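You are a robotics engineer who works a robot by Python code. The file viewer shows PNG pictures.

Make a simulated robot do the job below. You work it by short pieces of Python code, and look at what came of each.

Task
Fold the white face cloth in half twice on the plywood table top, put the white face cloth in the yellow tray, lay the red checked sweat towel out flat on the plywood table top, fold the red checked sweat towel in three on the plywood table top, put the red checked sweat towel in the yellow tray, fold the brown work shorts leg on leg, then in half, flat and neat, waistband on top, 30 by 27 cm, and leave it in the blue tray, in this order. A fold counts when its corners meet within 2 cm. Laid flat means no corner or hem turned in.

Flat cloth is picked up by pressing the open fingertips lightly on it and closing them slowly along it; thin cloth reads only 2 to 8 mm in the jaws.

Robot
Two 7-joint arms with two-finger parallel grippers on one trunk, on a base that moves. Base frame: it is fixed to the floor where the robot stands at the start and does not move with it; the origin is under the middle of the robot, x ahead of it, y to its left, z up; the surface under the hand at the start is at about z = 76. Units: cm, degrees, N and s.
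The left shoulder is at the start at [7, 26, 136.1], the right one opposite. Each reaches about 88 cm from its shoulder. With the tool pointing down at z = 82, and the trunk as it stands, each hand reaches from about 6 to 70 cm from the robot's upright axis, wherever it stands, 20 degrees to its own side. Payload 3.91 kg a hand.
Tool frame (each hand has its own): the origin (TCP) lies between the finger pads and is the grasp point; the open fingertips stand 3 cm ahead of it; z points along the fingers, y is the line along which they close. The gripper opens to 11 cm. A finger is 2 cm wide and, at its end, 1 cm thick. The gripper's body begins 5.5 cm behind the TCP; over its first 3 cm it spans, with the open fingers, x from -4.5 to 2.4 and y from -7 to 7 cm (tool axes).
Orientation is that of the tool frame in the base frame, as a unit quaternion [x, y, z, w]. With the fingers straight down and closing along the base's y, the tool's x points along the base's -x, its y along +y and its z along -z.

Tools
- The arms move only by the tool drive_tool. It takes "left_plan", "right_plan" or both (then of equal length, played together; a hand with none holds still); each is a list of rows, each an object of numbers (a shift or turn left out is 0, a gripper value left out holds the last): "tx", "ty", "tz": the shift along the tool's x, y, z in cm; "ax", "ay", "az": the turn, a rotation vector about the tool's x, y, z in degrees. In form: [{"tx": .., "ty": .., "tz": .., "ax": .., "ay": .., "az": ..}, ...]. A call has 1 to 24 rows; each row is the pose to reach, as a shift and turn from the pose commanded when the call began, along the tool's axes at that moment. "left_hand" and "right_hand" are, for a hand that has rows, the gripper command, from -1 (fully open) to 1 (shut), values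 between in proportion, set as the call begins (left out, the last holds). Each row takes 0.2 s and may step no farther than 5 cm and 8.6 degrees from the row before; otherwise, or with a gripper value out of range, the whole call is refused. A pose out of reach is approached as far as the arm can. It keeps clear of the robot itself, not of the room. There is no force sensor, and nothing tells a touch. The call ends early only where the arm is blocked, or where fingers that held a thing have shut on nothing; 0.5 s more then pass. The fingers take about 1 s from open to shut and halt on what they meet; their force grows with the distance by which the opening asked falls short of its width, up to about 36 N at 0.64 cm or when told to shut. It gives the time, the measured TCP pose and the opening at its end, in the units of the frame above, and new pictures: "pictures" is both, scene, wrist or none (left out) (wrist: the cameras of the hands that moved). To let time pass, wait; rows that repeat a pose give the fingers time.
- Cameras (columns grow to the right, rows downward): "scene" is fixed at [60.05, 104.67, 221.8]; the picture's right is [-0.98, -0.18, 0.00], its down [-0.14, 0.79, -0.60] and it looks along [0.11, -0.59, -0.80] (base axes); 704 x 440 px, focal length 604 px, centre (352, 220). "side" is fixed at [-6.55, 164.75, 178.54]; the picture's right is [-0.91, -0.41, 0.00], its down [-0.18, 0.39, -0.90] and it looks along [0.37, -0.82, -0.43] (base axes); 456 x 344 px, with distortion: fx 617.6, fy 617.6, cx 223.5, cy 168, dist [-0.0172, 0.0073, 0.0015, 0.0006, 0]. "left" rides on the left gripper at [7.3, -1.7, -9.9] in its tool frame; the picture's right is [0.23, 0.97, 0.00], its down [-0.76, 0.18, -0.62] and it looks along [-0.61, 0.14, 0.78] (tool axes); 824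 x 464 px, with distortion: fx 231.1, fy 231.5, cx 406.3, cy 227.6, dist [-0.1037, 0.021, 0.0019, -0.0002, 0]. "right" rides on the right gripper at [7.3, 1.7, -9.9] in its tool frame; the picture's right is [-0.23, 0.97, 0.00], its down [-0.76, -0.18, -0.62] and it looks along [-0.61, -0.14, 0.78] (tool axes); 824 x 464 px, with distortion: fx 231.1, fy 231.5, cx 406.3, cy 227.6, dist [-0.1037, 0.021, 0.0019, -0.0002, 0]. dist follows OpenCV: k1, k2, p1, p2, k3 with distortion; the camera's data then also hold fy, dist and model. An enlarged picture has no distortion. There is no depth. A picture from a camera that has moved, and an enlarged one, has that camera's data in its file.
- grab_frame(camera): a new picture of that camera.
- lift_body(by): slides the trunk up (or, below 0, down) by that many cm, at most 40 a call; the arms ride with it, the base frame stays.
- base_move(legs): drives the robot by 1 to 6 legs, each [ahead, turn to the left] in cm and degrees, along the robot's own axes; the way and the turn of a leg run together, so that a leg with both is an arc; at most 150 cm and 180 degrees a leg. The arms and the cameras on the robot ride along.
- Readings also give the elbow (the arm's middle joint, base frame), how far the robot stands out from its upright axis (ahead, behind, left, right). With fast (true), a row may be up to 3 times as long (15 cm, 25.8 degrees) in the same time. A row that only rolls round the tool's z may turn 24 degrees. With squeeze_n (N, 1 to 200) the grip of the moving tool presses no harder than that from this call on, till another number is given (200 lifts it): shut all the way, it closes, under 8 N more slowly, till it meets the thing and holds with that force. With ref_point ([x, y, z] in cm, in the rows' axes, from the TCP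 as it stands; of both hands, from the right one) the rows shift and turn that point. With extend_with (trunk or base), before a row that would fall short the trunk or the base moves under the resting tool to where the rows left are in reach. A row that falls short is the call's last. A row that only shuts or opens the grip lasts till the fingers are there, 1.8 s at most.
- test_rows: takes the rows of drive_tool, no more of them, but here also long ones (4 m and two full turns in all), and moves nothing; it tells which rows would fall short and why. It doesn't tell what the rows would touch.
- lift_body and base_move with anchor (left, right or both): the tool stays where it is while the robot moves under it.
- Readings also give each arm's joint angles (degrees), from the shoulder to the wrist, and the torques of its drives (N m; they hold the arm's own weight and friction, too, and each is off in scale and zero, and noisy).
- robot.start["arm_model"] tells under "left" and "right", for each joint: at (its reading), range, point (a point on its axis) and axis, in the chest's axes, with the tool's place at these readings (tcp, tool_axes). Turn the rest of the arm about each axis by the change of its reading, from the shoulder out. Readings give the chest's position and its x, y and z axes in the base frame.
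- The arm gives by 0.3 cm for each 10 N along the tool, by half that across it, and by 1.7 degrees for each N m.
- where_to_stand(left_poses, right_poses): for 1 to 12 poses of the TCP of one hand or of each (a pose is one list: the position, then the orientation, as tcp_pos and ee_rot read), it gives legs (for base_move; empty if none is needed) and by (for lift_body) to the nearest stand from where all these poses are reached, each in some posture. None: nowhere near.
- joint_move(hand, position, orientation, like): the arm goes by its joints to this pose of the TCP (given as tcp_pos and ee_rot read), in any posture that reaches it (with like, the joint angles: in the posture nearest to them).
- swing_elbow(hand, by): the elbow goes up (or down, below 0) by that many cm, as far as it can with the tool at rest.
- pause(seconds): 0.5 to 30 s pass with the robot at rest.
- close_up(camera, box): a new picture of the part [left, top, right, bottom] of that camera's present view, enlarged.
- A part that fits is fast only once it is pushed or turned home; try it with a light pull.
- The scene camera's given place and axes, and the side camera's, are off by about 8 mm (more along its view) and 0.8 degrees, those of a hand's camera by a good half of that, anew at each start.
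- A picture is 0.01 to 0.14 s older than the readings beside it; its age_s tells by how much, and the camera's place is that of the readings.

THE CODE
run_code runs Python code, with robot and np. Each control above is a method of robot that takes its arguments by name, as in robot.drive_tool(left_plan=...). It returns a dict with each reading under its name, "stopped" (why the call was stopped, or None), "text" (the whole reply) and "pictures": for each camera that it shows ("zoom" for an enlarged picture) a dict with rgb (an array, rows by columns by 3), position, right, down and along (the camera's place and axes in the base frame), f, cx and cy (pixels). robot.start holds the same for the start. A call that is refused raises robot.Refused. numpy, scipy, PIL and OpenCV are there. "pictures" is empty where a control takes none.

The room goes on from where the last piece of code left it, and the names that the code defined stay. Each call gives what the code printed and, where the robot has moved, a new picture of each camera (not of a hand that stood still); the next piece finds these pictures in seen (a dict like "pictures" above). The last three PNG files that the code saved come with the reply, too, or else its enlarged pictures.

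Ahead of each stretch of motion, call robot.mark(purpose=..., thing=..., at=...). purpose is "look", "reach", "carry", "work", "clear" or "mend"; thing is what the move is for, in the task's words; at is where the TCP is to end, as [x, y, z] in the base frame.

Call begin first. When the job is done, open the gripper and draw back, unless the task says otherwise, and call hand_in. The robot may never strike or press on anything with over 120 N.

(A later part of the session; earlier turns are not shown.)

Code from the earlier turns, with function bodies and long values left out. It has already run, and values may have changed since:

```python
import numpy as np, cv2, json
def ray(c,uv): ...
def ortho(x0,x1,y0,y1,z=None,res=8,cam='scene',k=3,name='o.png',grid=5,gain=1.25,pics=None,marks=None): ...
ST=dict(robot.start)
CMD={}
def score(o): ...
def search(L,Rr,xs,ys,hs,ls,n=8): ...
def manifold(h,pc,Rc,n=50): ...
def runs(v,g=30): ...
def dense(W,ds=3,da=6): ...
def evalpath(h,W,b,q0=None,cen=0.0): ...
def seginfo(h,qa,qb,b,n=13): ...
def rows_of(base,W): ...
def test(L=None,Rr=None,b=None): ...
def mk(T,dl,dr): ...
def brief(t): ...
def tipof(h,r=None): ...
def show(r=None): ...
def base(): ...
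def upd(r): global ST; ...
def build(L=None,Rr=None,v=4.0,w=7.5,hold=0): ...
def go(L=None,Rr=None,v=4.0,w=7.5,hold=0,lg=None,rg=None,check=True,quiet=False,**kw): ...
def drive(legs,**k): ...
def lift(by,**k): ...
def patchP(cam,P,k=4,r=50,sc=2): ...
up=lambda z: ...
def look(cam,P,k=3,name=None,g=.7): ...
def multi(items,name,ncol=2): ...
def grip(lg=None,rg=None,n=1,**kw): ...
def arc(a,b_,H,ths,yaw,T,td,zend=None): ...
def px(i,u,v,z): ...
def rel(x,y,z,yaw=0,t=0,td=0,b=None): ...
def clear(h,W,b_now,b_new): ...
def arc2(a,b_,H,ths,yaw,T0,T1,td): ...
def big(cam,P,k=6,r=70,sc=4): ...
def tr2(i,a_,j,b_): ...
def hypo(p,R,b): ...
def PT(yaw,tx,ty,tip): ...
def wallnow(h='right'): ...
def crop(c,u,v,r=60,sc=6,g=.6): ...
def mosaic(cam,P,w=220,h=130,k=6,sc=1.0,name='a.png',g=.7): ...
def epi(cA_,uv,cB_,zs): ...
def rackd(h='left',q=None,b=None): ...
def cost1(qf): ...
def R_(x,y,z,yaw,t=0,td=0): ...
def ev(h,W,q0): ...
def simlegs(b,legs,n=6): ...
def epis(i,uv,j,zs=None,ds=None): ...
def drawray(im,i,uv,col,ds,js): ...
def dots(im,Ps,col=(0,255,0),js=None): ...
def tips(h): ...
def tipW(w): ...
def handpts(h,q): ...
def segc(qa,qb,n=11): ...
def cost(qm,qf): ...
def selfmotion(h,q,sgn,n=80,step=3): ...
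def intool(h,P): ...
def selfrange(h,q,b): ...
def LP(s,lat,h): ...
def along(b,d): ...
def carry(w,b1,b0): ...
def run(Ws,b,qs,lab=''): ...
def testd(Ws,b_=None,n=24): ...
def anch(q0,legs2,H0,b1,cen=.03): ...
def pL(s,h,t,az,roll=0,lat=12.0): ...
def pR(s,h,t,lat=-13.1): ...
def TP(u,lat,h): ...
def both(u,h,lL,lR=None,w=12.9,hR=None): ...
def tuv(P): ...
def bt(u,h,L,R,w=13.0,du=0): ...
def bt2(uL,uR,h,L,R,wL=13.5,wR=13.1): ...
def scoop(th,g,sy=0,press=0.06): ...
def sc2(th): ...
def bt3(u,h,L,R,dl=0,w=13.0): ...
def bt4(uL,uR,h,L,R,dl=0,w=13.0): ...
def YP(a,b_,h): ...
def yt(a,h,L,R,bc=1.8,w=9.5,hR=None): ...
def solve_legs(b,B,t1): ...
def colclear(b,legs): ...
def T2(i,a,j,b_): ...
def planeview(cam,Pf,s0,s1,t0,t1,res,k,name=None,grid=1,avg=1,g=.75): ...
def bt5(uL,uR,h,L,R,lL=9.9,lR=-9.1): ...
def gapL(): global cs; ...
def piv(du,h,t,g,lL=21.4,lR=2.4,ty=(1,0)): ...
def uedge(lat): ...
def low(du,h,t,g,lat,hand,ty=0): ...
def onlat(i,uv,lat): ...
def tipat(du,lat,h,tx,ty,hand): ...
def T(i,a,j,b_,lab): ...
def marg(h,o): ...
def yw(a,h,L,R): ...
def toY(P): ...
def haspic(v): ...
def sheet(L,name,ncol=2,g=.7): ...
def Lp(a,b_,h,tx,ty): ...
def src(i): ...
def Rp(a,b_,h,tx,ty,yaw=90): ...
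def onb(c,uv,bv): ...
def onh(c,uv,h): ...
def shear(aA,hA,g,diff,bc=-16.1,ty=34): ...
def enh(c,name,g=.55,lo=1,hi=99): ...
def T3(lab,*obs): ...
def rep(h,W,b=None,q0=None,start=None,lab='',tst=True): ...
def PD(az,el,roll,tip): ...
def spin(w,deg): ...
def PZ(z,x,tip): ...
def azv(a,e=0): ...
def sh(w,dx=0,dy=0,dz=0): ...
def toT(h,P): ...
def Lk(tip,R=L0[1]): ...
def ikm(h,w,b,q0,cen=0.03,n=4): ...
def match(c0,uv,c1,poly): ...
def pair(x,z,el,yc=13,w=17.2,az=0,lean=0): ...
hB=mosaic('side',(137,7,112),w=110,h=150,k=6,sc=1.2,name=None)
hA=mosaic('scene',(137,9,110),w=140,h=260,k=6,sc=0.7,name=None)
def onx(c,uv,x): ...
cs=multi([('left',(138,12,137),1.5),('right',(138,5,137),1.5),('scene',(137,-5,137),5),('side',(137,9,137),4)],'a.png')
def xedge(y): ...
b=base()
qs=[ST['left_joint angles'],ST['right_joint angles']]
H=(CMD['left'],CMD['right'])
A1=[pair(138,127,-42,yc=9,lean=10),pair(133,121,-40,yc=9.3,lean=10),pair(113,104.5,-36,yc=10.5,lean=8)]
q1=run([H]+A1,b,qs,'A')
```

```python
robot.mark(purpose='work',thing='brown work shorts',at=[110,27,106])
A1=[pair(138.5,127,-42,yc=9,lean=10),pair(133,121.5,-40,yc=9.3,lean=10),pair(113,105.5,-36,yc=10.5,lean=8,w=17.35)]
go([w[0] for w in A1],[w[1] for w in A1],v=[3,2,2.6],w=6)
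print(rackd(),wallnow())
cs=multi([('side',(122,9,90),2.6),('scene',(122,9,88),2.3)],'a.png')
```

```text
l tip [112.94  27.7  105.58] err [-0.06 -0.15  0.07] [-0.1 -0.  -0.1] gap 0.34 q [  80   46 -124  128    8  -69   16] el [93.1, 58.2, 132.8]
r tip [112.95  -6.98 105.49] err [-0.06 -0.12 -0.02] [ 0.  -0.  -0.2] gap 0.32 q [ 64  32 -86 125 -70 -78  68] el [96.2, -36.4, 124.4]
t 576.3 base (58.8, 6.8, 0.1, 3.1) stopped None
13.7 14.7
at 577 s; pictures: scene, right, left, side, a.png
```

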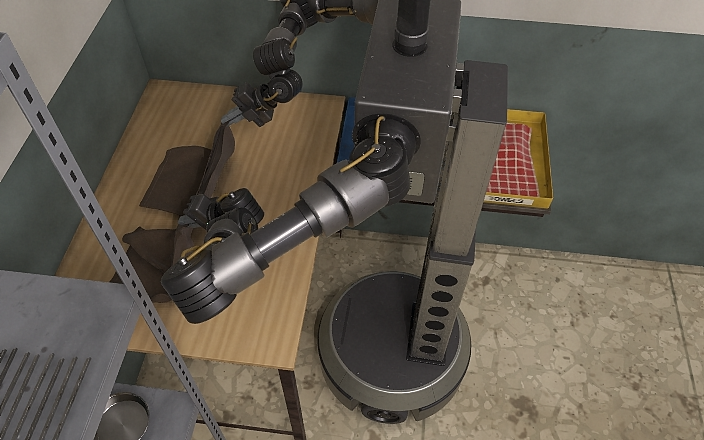

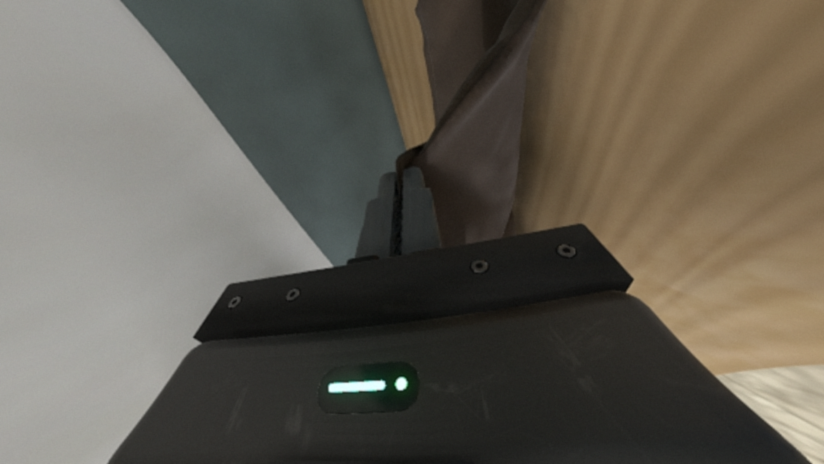

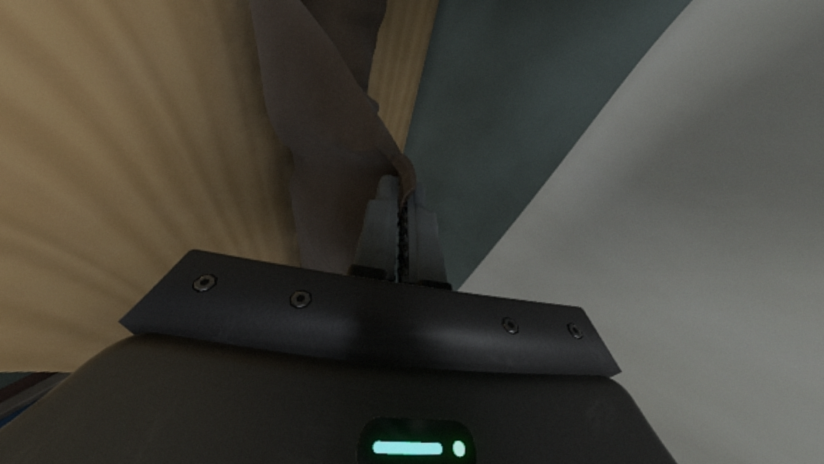

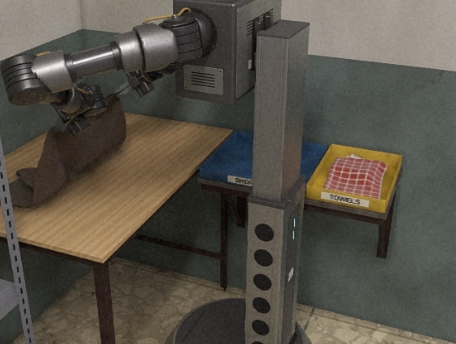

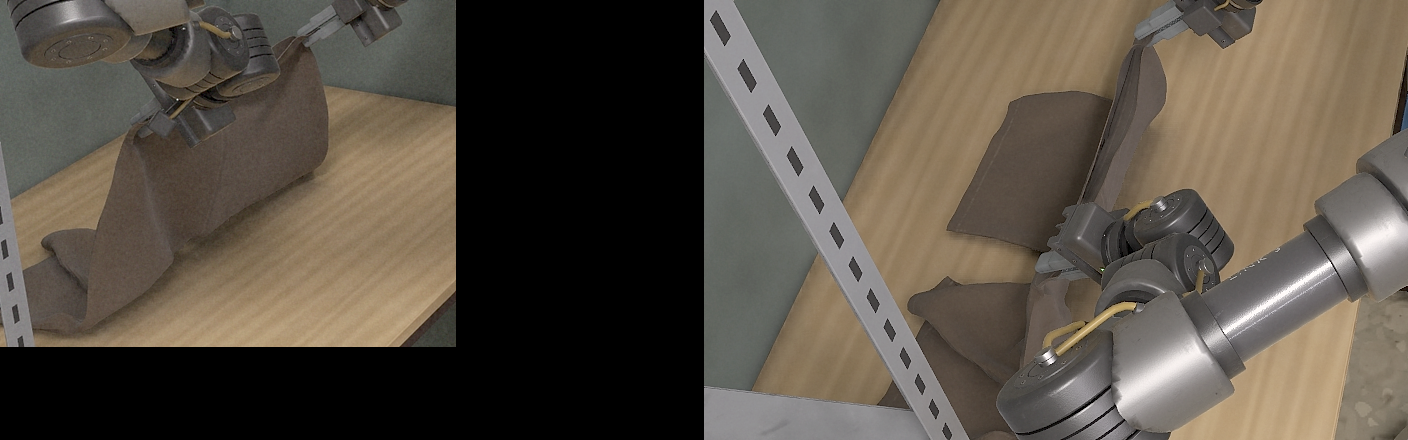

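```python
hB=mosaic('side',(125,28,84),w=70,h=56,k=6,sc=1.9,name=None); hA=mosaic('scene',(125,27,82),w=95,h=100,k=6,sc=1.25,name=None)
for c in (hA,hB): c['rgb']=enh(c,None,g=.6)
cs=sheet([hB,hA],'a.png',g=.9)
```

```text
at 577 s; pictures: a.png
```

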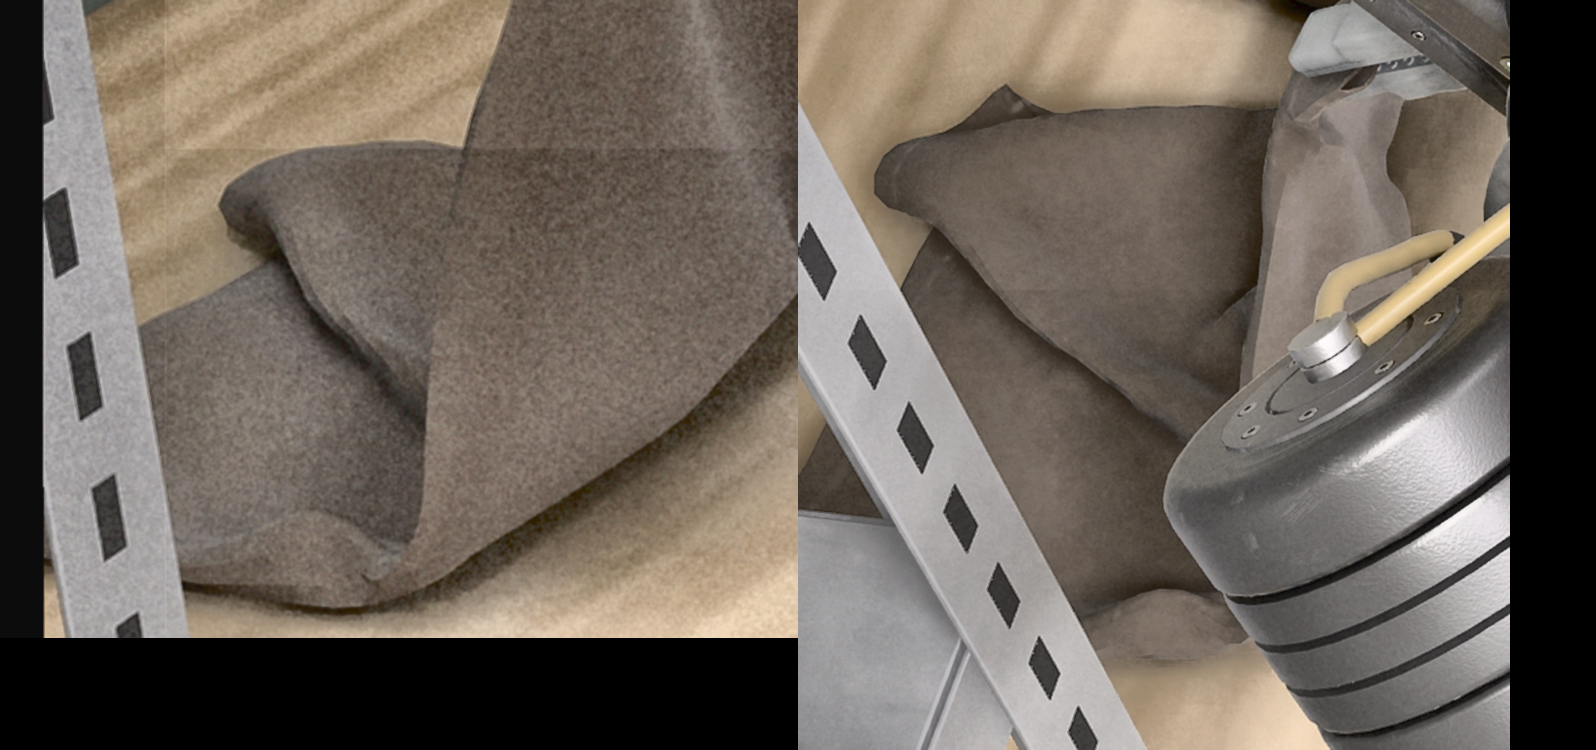

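```python
robot.mark(purpose='work',thing='brown work shorts',at=[82,29,83])
drive([[-28,0]],anchor='both')
A2=[pair(98,94.5,-33,yc=11.3,lean=7,az=1.2,w=17.35),pair(87.5,85.5,-30,yc=12,lean=6,az=2.4,w=17.35),pair(84.6,82.2,-30,yc=12,lean=6,az=2.4,w=17.35)]
go([w[0] for w in A2],[w[1] for w in A2],v=[2.6,2.4,1.2],w=6)
print(xedge(12))
cs=multi([('side',(105,12,80),2.2),('scene',(105,12,80),2.0),('left',tipof('left'),2),('right',tipof('right'),2)],'a.png')
```

```text
l tip [112.94  27.88 105.6 ] err [0. 0. 0.] [0. 0. 0.] gap 0.34 q [  83   24 -114   65  -16  -23   31] el [72.9, 45.71, 133.8]
r tip [113.    -6.73 105.44] err [0. 0. 0.] [0. 0. 0.] gap 0.32 q [  81   17 -109   62  -20  -28   32] el [74.4, -27.3, 132.5]
t 583.2 base (30.8, 6.7, 0.3, 3.1) stopped None
l tip [83.9  29.34 82.21] err [0.03 0.01 0.01] [ 0.1  0.  -0.2] gap 0.34 q [  42   31 -123   84   56  -48  -16] el [59.0, 50.3, 113.2]
r tip [85.29 -5.29 82.23] err [-0.04  0.05  0.03] [-0.2 -0.   0. ] gap 0.32 q [  45   20 -124   80   51  -53  -14] el [62.3, -29.8, 112.1]
t 588.2 base (30.8, 6.7, 0.3, 3.1) stopped None
84.2577
at 589 s; pictures: scene, right, left, side, a.png
```

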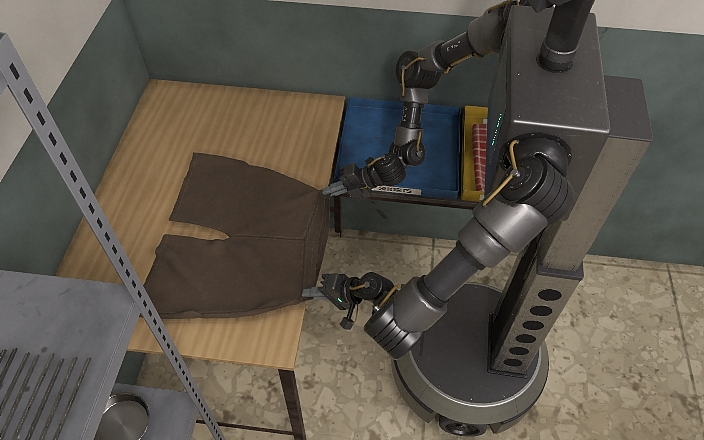

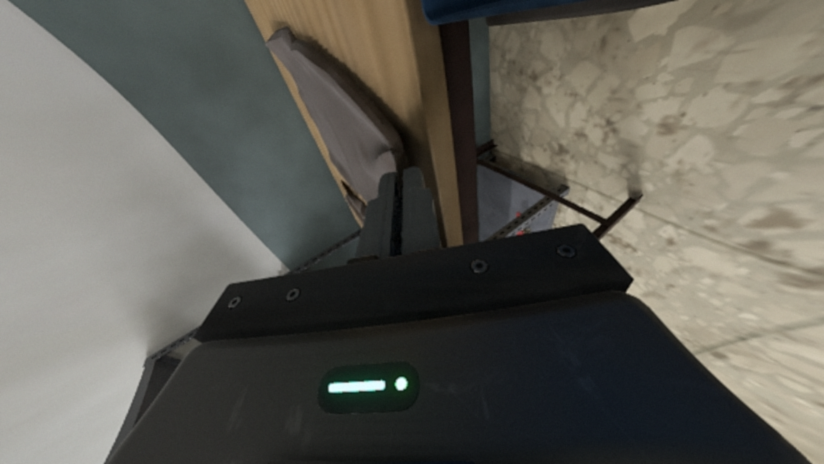

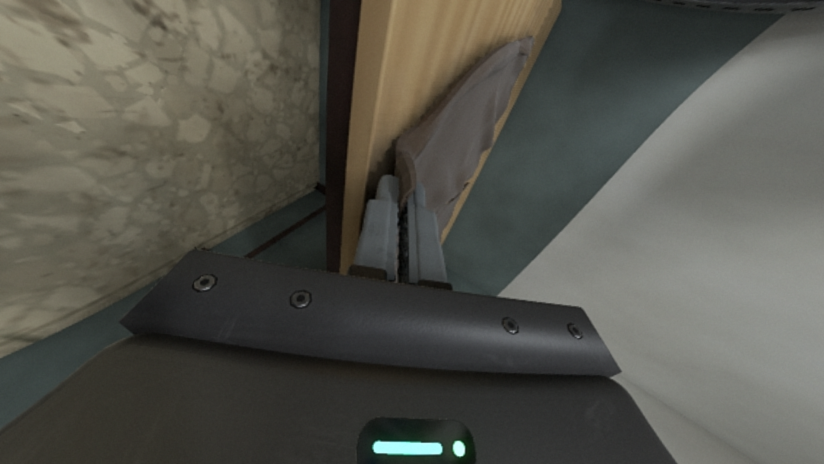

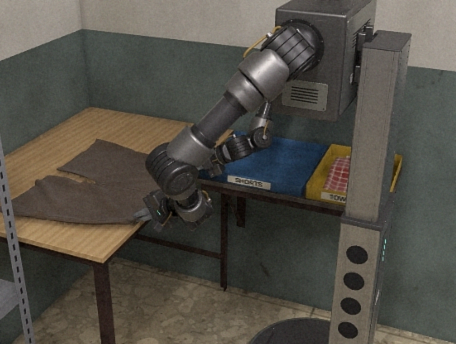

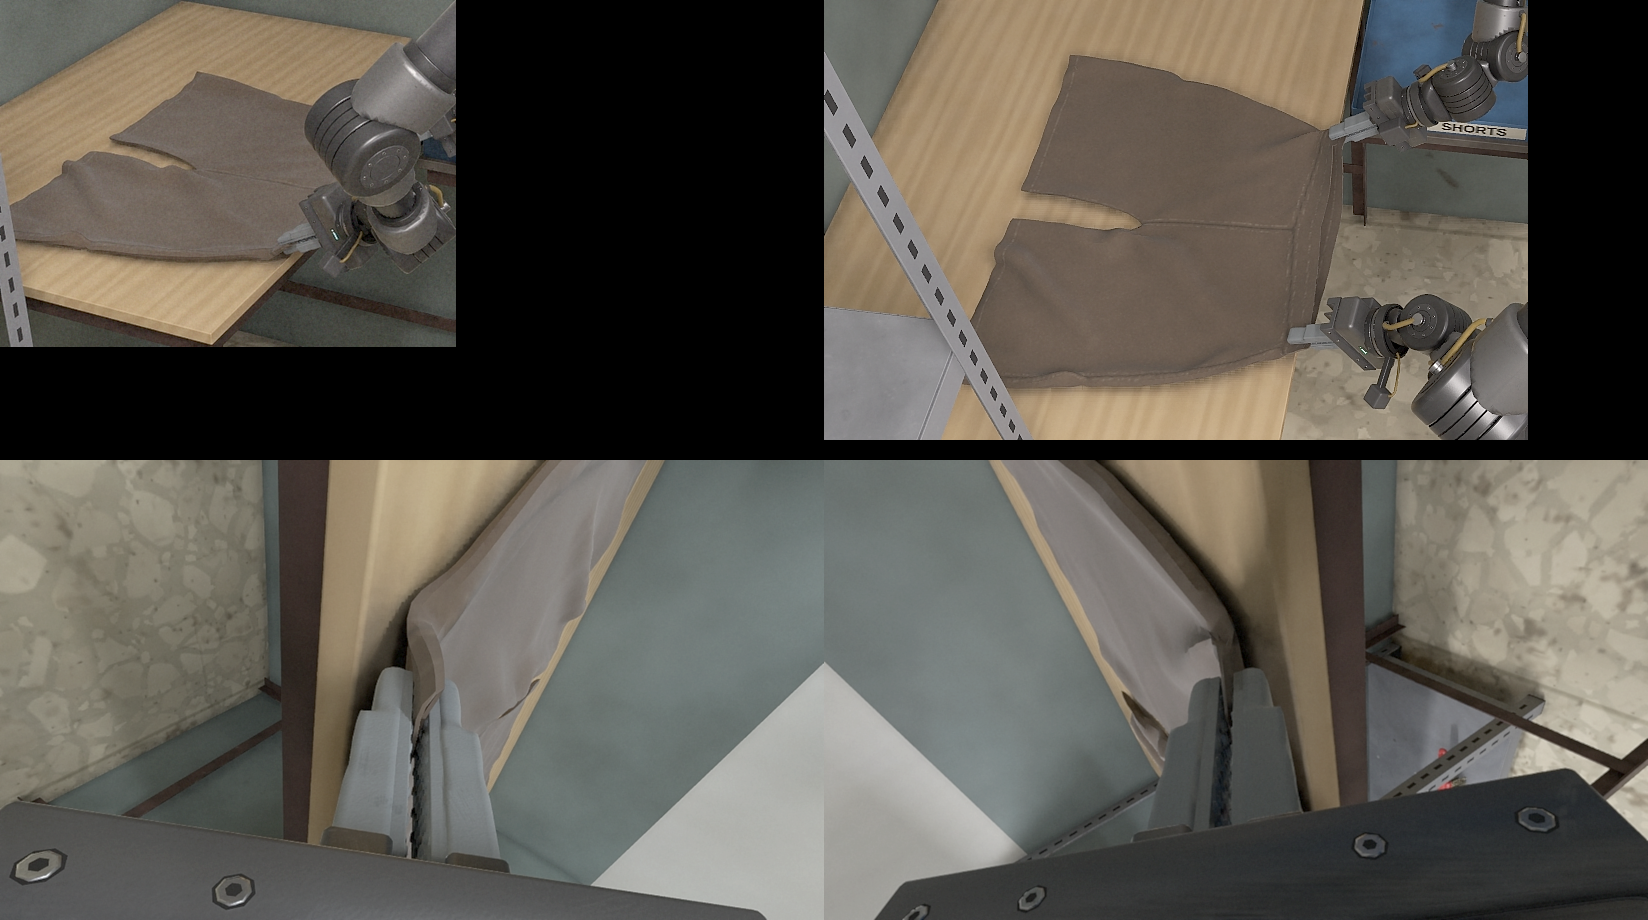

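```python
O4=ortho(76,140,-22,46,z=80.8,res=16,cam='scene',k=5,name='a.png',grid=5,gain=1.6)
cs=[mosaic('scene',(84,12,80.5),w=60,h=135,k=6,sc=1.3,name=None)]; enh(cs[0],'b.png',g=.5);
```

```text
at 589 s; pictures: a.png, b.png
```

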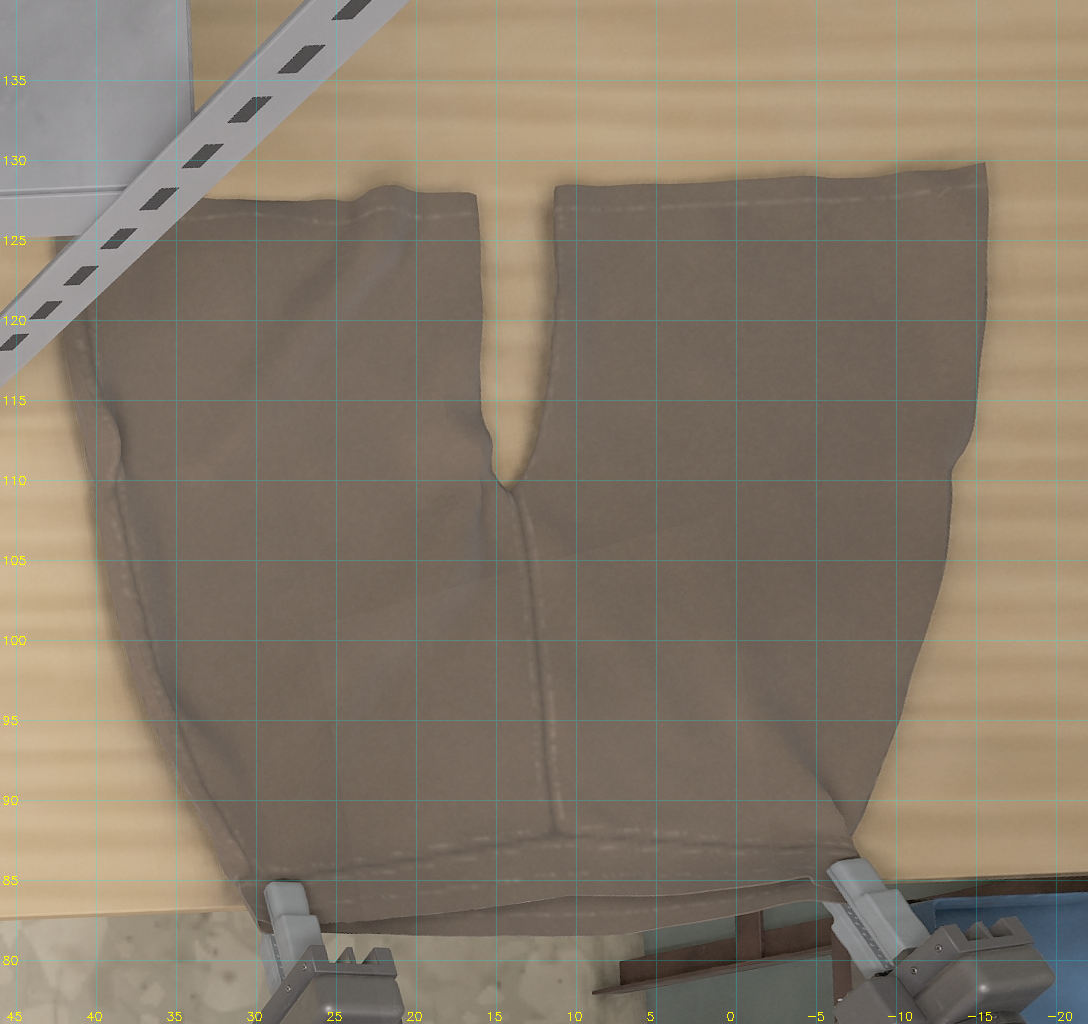

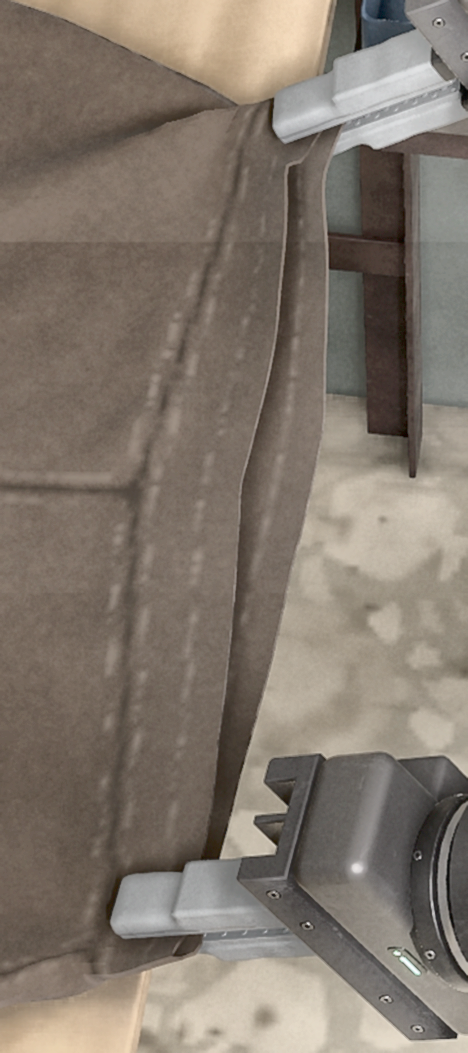

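```python
W_=[pair(83.7,81.9,-30,yc=12,lean=6,az=2.4,w=17.65),pair(82.9,81.2,-30,yc=12,lean=6,az=2.4,w=17.8)]
robot.mark(purpose='work',thing='brown work shorts',at=[float(x) for x in W_[-1][0][0]])
go([w[0] for w in W_],[w[1] for w in W_],v=0.45,w=6)
O5=ortho(76,96,-12,36,z=80.8,res=24,cam='scene',k=6,name='a.png',grid=2,gain=1.7)
```

```text
l tip [82.2  29.72 81.17] err [ 0.05 -0.05 -0.03] [ 0.1  0.  -0.4] gap 0.34 q [  40   31 -123   83   58  -46  -17] el [58.0, 50.3, 112.4]
r tip [83.58 -5.56 81.2 ] err [-0.06  0.21 -0.  ] [0.1 0.  0.4] gap 0.32 q [  41   21 -122   79   54  -50  -18] el [60.4, -30.1, 110.7]
t 590.1 base (30.8, 6.7, 0.3, 3.1) stopped None
at 590 s; pictures: scene, right, left, side, a.png
```

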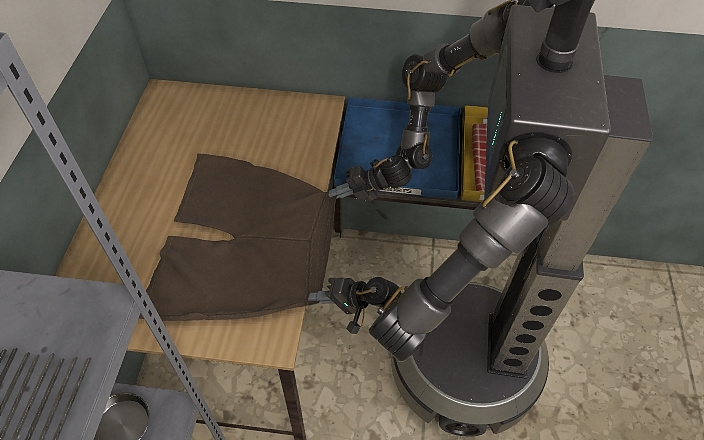

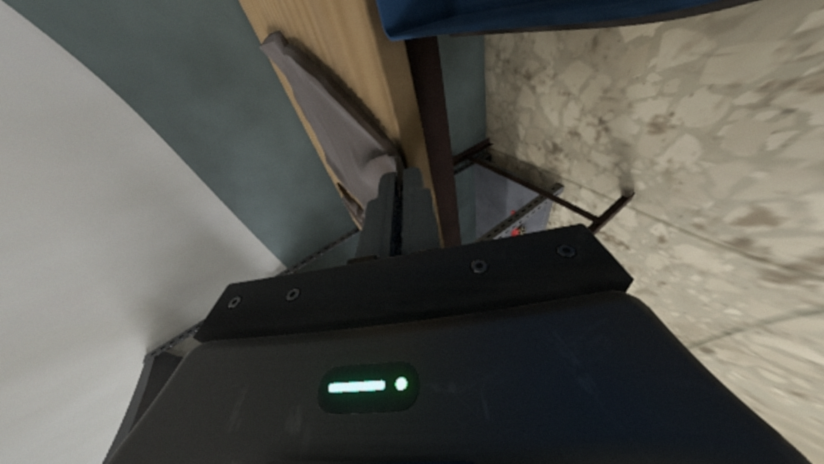

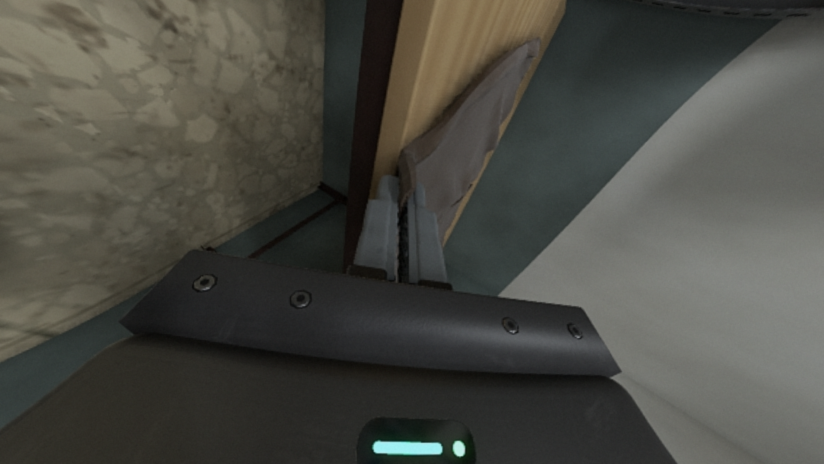

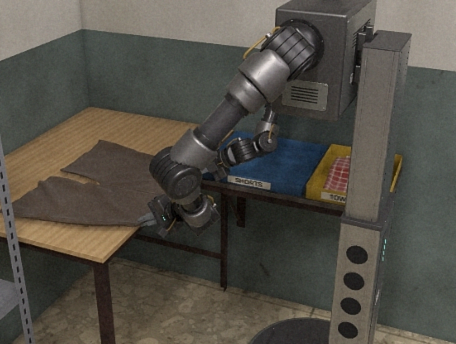

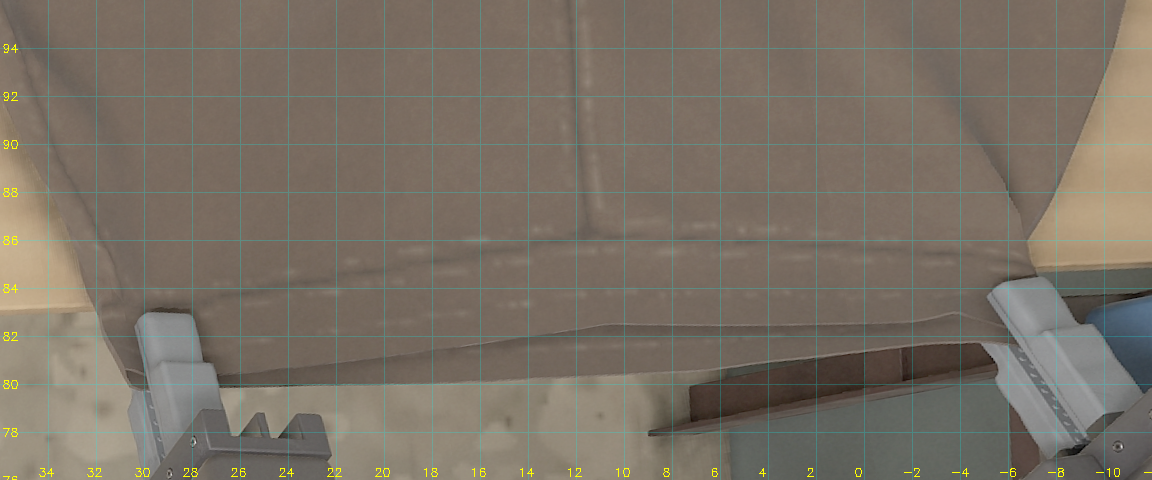

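```python
def arcL(ph,H=14.0,ye=-5.2,ze=83.0,el=-30,aze=4,dx=-0.4):
    f=ph/180; c_=np.cos(np.radians(ph)); y=(29.7+ye)/2+(29.7-ye)/2*c_; z=81.2+(ze-81.2)*f+H*np.sin(np.radians(ph))**1.0*(1-0.12*f)
    x=82.2+dx+(29.7-y)*0.052
    return PD(-4.5+(aze+4.5)*f,el,90-ph*1.0+(-3*(1-2*f)),[x,y,z])
a0=arcL(0); print(np.degrees((a0[1].inv()*CMD['left'][1]).magnitude()))
WL=[arcL(p) for p in (20,45,70,95,115,135,155,170,180)]
o=rep('left',WL); print(marg('left',o)); print([x['q'].round().astype(int).tolist() for x in o[::6]])
R0=CMD['right']; WR=[sh(R0,0,0,-4),PD(8,-32,-88,[76,-14,87]),PD(6,-35,-88,[78,-25,90])]
o=rep('right',WR); print(marg('right',o))
```

```text
6.446276126511335
 l (1.5, 0, 46, 9) [  46  -21 -125   46   -9  -74 -135] el [ 61.  17. 114.] rack 40.5 left hand would fall short: row 13, 14, 15, 16, 17, 18, 19, 20, 21, 22, 23, 24 (row 13: joint 5, 7 at its end (1 is at the shoulder); short by 2.2 cm 
[87  2 18 38  0 27  0]
[[37, 32, -118, 84, 57, -44, -20], [31, 35, -101, 99, 60, -48, -73], [24, 23, -86, 106, 74, -54, -142], [35, 8, -101, 93, 84, -64, -172], [52, -7, -127, 78, 59, -88, -150], [49, -14, -120, 63, 9, -82, -135]]
 r (0.0, 21, 4, 18) [ 23  56 -88 112  42 -41 -40] el [ 47. -49. 118.]  every row is in reach
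[ 88  45  30  32  21  67 116]
at 590 s; pictures: scene, side
```

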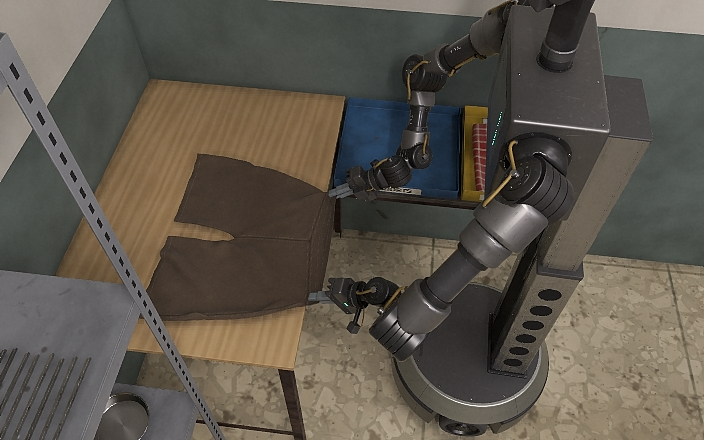

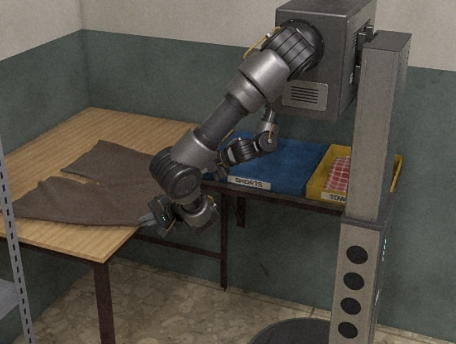

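```python
def arcL(ph,H=14.0,ye=-5.2,ze=83.0,elm=-45,ele=-32,azm=-15,aze=0,rt=180,dx=-0.4):
    f=ph/180; c_=np.cos(np.radians(ph)); s_=np.sin(np.radians(ph)); y=(29.7+ye)/2+(29.7-ye)/2*c_; z=81.2+(ze-81.2)*f+H*s_*(1-0.12*f)
    x=82.2+dx+(29.7-y)*0.052; el=-30+(ele+30)*f; el+=(elm-el)*s_; az=-4.5+(aze+4.5)*f; az+=(azm-az)*s_
    return PD(az,el,93-(rt+3)*f,[x,y,z])
print(np.degrees((arcL(0)[1].inv()*CMD['left'][1]).as_rotvec()))
for kw in [dict(),dict(elm=-55,azm=-25,aze=-8,ele=-38,rt=170),dict(elm=-50,azm=-30,aze=-10,ele=-35,rt=165),dict(elm=-45,azm=-35,aze=-12,ele=-35,rt=160)]:
    WL=[arcL(p,**kw) for p in (20,45,70,95,115,135,155,170,180)]
    o=rep('left',WL); print(marg('left',o),[int(x['q'][6]) for x in o[::3]])
R0=CMD['right']
for WR in ([sh(R0,0,0,-4),PD(0,-40,-90,[81,-15,87]),PD(-8,-45,-90,[86,-26,88])],):
    o=rep('right',WR); print(marg('right',o))
```

```text
[-0.18 -0.03 -0.44]
 l (0.0, 2, 47, 10) [  51  -21 -128   50  -21  -70 -125] el [ 63.  17. 116.] rack 40.5 left hand would fall short: row 21, 22, 23, 24 (row 21: the arm would meet the other arm; short by 0.9 cm and 3.0 degrees; the last pose is in reach w
[103   2  19  30  27  39  47] [-20, -42, -59, -70, -78, -82, -88, -93, -96, -100, -105, -113, -124]
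 l (0.0, 7, 48, 12) [  55  -16 -126   60  -19  -64 -122] el [ 66.  20. 117.] rack 39.4 left hand would fall short: row 23, 24 (row 23: the arm would meet the other arm; short by 2.1 cm and 8.0 degrees; the last pose is in reach with the 
[103   7  21  32  27  51  50] [-20, -36, -44, -47, -45, -43, -46, -52, -64, -81, -97, -110, -121]
 l (0.0, 8, 48, 12) [  54  -15 -129   61   -9  -66 -124] el [ 66.  21. 117.] rack 40.0 left hand would fall short: row 23, 24 (row 23: the arm would meet the other arm; short by 2.1 cm and 7.0 degrees; the last pose is in reach with the 
[103   8  18  31  27  49  48] [-20, -36, -47, -53, -56, -59, -64, -71, -86, -101, -110, -118]
 l (0.0, 10, 48, 12) [  53  -13 -128   62   -2  -65 -128] el [ 66.  22. 116.] rack 39.9 left hand would fall short: row 23, 24 (row 23: the arm would meet the other arm; short by 1.7 cm and 5.0 degrees; the last pose is in reach with the 
[103  10  19  31  27  50  44] [-20, -37, -48, -57, -64, -71, -80, -93, -108, -118, -123, -128]
 r (0.0, 22, 7, 18) [ 30  49 -73 102   6 -57 -10] el [ 52. -46. 116.]  every row is in reach
[ 96  45  30  39  22  56 132]
at 590 s; pictures: scene, side
```

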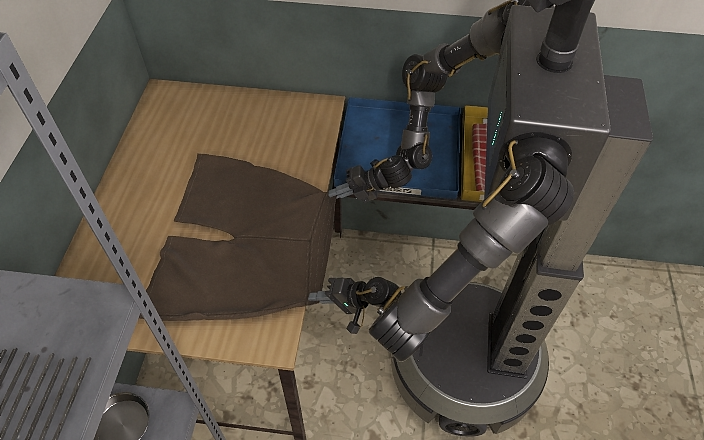

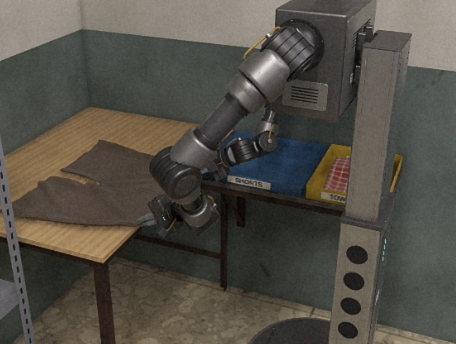

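```python
KW=dict(elm=-50,azm=-22,aze=-7,ele=-33,rt=170)
Rh=(R0[0]+np.array([-0.4,0.25,0]),R0[1])
P1=[(arcL(p,**KW),Rh) for p in (8,20,45,70,95,112)]
qs=[ST['left_joint angles'],ST['right_joint angles']]
q1=run([(CMD['left'],CMD['right'])]+P1,base(),qs,'1'); print(testd(P1))
for e_ in ([PD(-8,-38,-90,[84,-14,86.5]),PD(-22,-42,-90,[91,-26,87])],[PD(-8,-38,-90,[84,-14,86.5]),PD(-15,-45,-90,[94,-25,87])]):
    P2=[(arcL(112,**KW),sh(Rh,0,0,-3.3)),(arcL(122,**KW),e_[0]),(arcL(140,**KW),e_[1]),(arcL(160,**KW),e_[1]),(arcL(172,**KW),e_[1]),(arcL(180,**KW),e_[1])]
    run([P1[-1]]+P2,base(),q1,'2'); print(testd(P1+P2))
```

```text
1 l (0.0, 27, 60, 19) [ 56  15 -91 101 -42 -66 -76] el [ 69.  39. 118.] rack 40.3
1 r (0.0, 30, 22, 18) [ 28  23 -99  80  50 -40 -35] el [ 55. -31. 107.] rack 
every row is in reach
2 l (0.0, 5, 48, 11) [  54  -18 -131   57  -14  -68 -121] el [ 65.  19. 117.] rack 41.1
2 r (0.0, 29, 15, 18) [ 22  33 -56  89  24 -62 -32] el [ 52. -38. 109.] rack 
every row is in reach
2 l (0.0, 5, 48, 11) [  54  -18 -131   57  -14  -68 -121] el [ 65.  19. 117.] rack 41.1
2 r (0.0, 29, 15, 18) [ 24  32 -49  85   3 -57 -26] el [ 53. -37. 110.] rack 
every row is in reach
at 590 s; pictures: scene, side
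```

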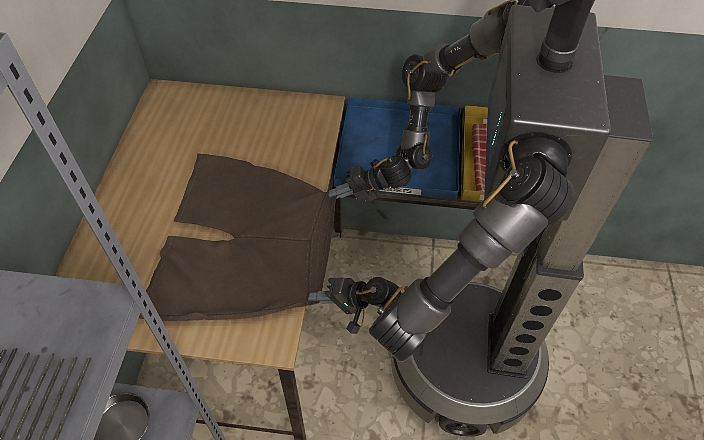

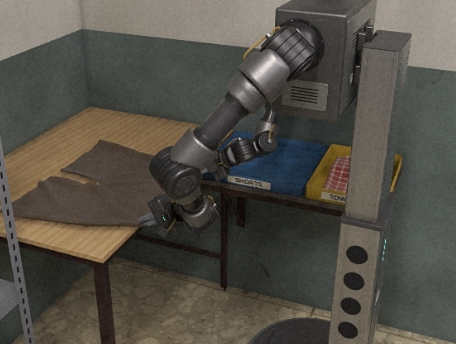

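```python
robot.mark(purpose='work',thing='brown work shorts',at=[float(x) for x in arcL(180,**KW)[0]])
go([w[0] for w in P1],[w[1] for w in P1],v=2.4,w=8)
cs=multi([('side',(100,10,84),2.4),('scene',(105,12,80),2.0)],'a.png')
```

```text
l tip [83.05  5.75 94.26] err [ 0.    0.03 -0.07] [ 0.3 -0.  -0. ] gap 0.34 q [  76    5 -119  101  -42  -58  -45] el [74.1, 33.8, 128.8]
r tip [83.26 -5.58 81.19] err [ 0.01 -0.03 -0.  ] [-0.2  0.1 -0.1] gap 0.32 q [  41   20 -122   79   56  -51  -19] el [60.3, -30.0, 110.5]
t 593.9 base (30.8, 6.7, 0.3, 3.1) stopped None
at 594 s; pictures: scene, right, left, side, a.png
```

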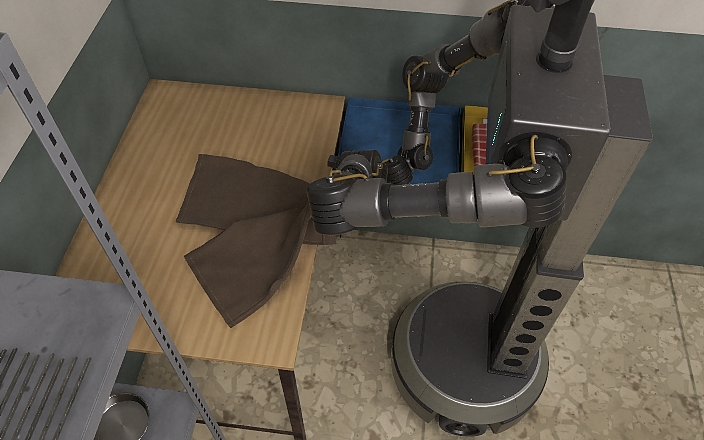

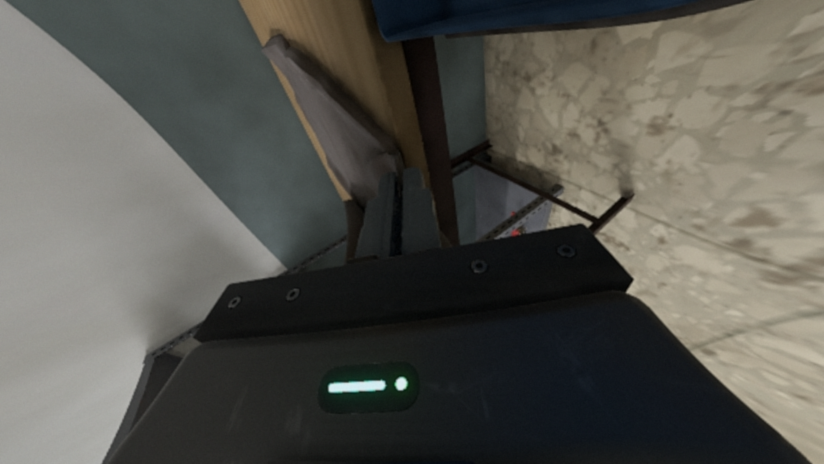

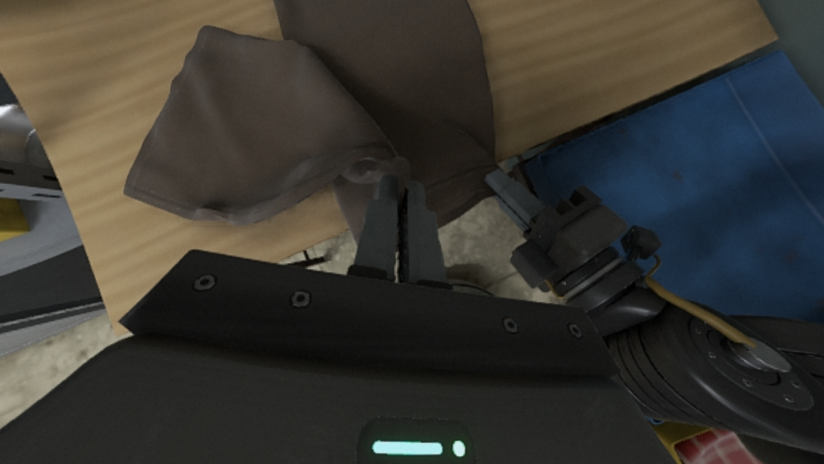

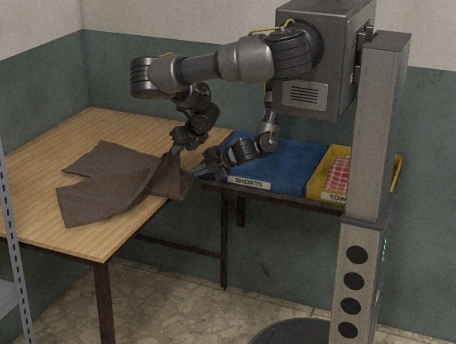

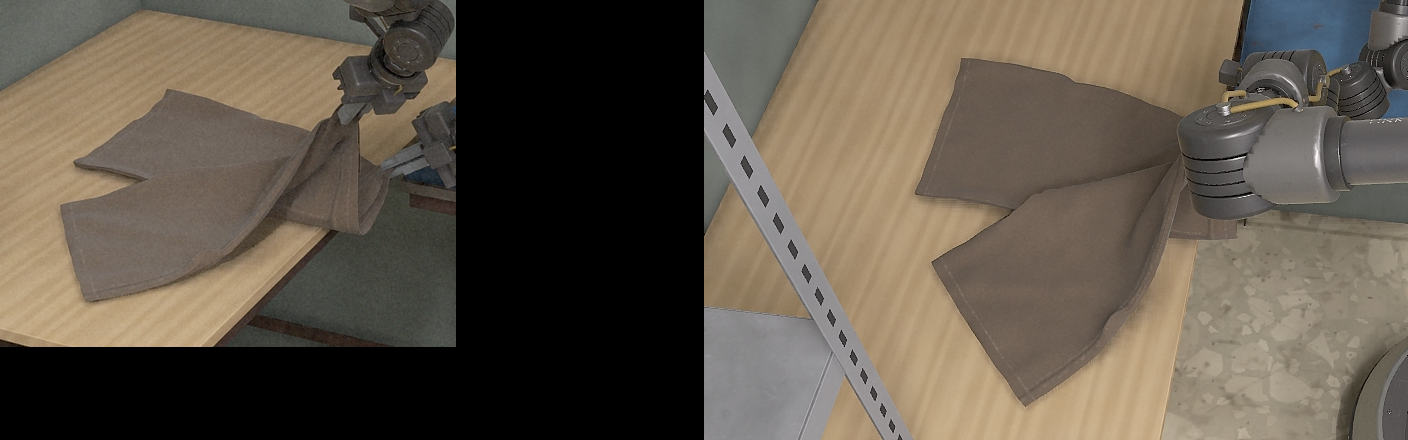

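```python
e_=[PD(-8,-38,-90,[84,-14,86.5]),PD(-22,-42,-90,[91,-26,87])]
robot.mark(purpose='clear',thing='brown work shorts',at=[89,-25,89])
grip(None,2.0,squeeze_n=200)
P2=[(arcL(112,**KW),sh(Rh,0,0,-3.3)),(arcL(120,**KW),e_[0]),(arcL(138,**KW),e_[1]),(arcL(156,**KW),e_[1])]
robot.mark(purpose='work',thing='brown work shorts',at=[float(x) for x in arcL(180,**KW)[0]])
go([w[0] for w in P2],[w[1] for w in P2],v=[1.6,3,3.2,2],w=7)
print(wallnow())
cs=multi([('side',(86,3,83),6),('scene',(88,5,81),4),('left',(84,-3,82),1.4)],'a.png')
```

```text
l tip [83.04  5.75 94.25] err [-0.01  0.02 -0.08] [ 0.4 -0.1  0. ] gap 0.34 q [  76    5 -119  101  -42  -58  -44] el [74.1, 33.8, 128.8]
r tip [83.27 -5.59 81.16] err [ 0.02 -0.04 -0.03] [-0.2  0.1 -0.1] gap 2.02 q [  41   20 -122   79   55  -51  -19] el [60.3, -30.0, 110.5]
t 594.9 base (30.8, 6.7, 0.3, 3.1) stopped None
l tip [83.57 -3.65 87.76] err [ 0.02  0.04 -0.11] [ 0.1 -0.2  0.1] gap 0.34 q [  66  -14 -128   75  -35  -63  -80] el [69.9, 21.1, 123.0]
r tip [ 91.1 -26.   87. ] err [ 0.1   0.   -0.01] [-0.1 -0.1  0. ] gap 2.02 q [ 34  39 -75  89  13 -65  -7] el [56.3, -40.6, 113.8]
t 598.7 base (30.8, 6.7, 0.3, 3.1) stopped None
12.2
at 599 s; pictures: scene, right, left, side, a.png
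```

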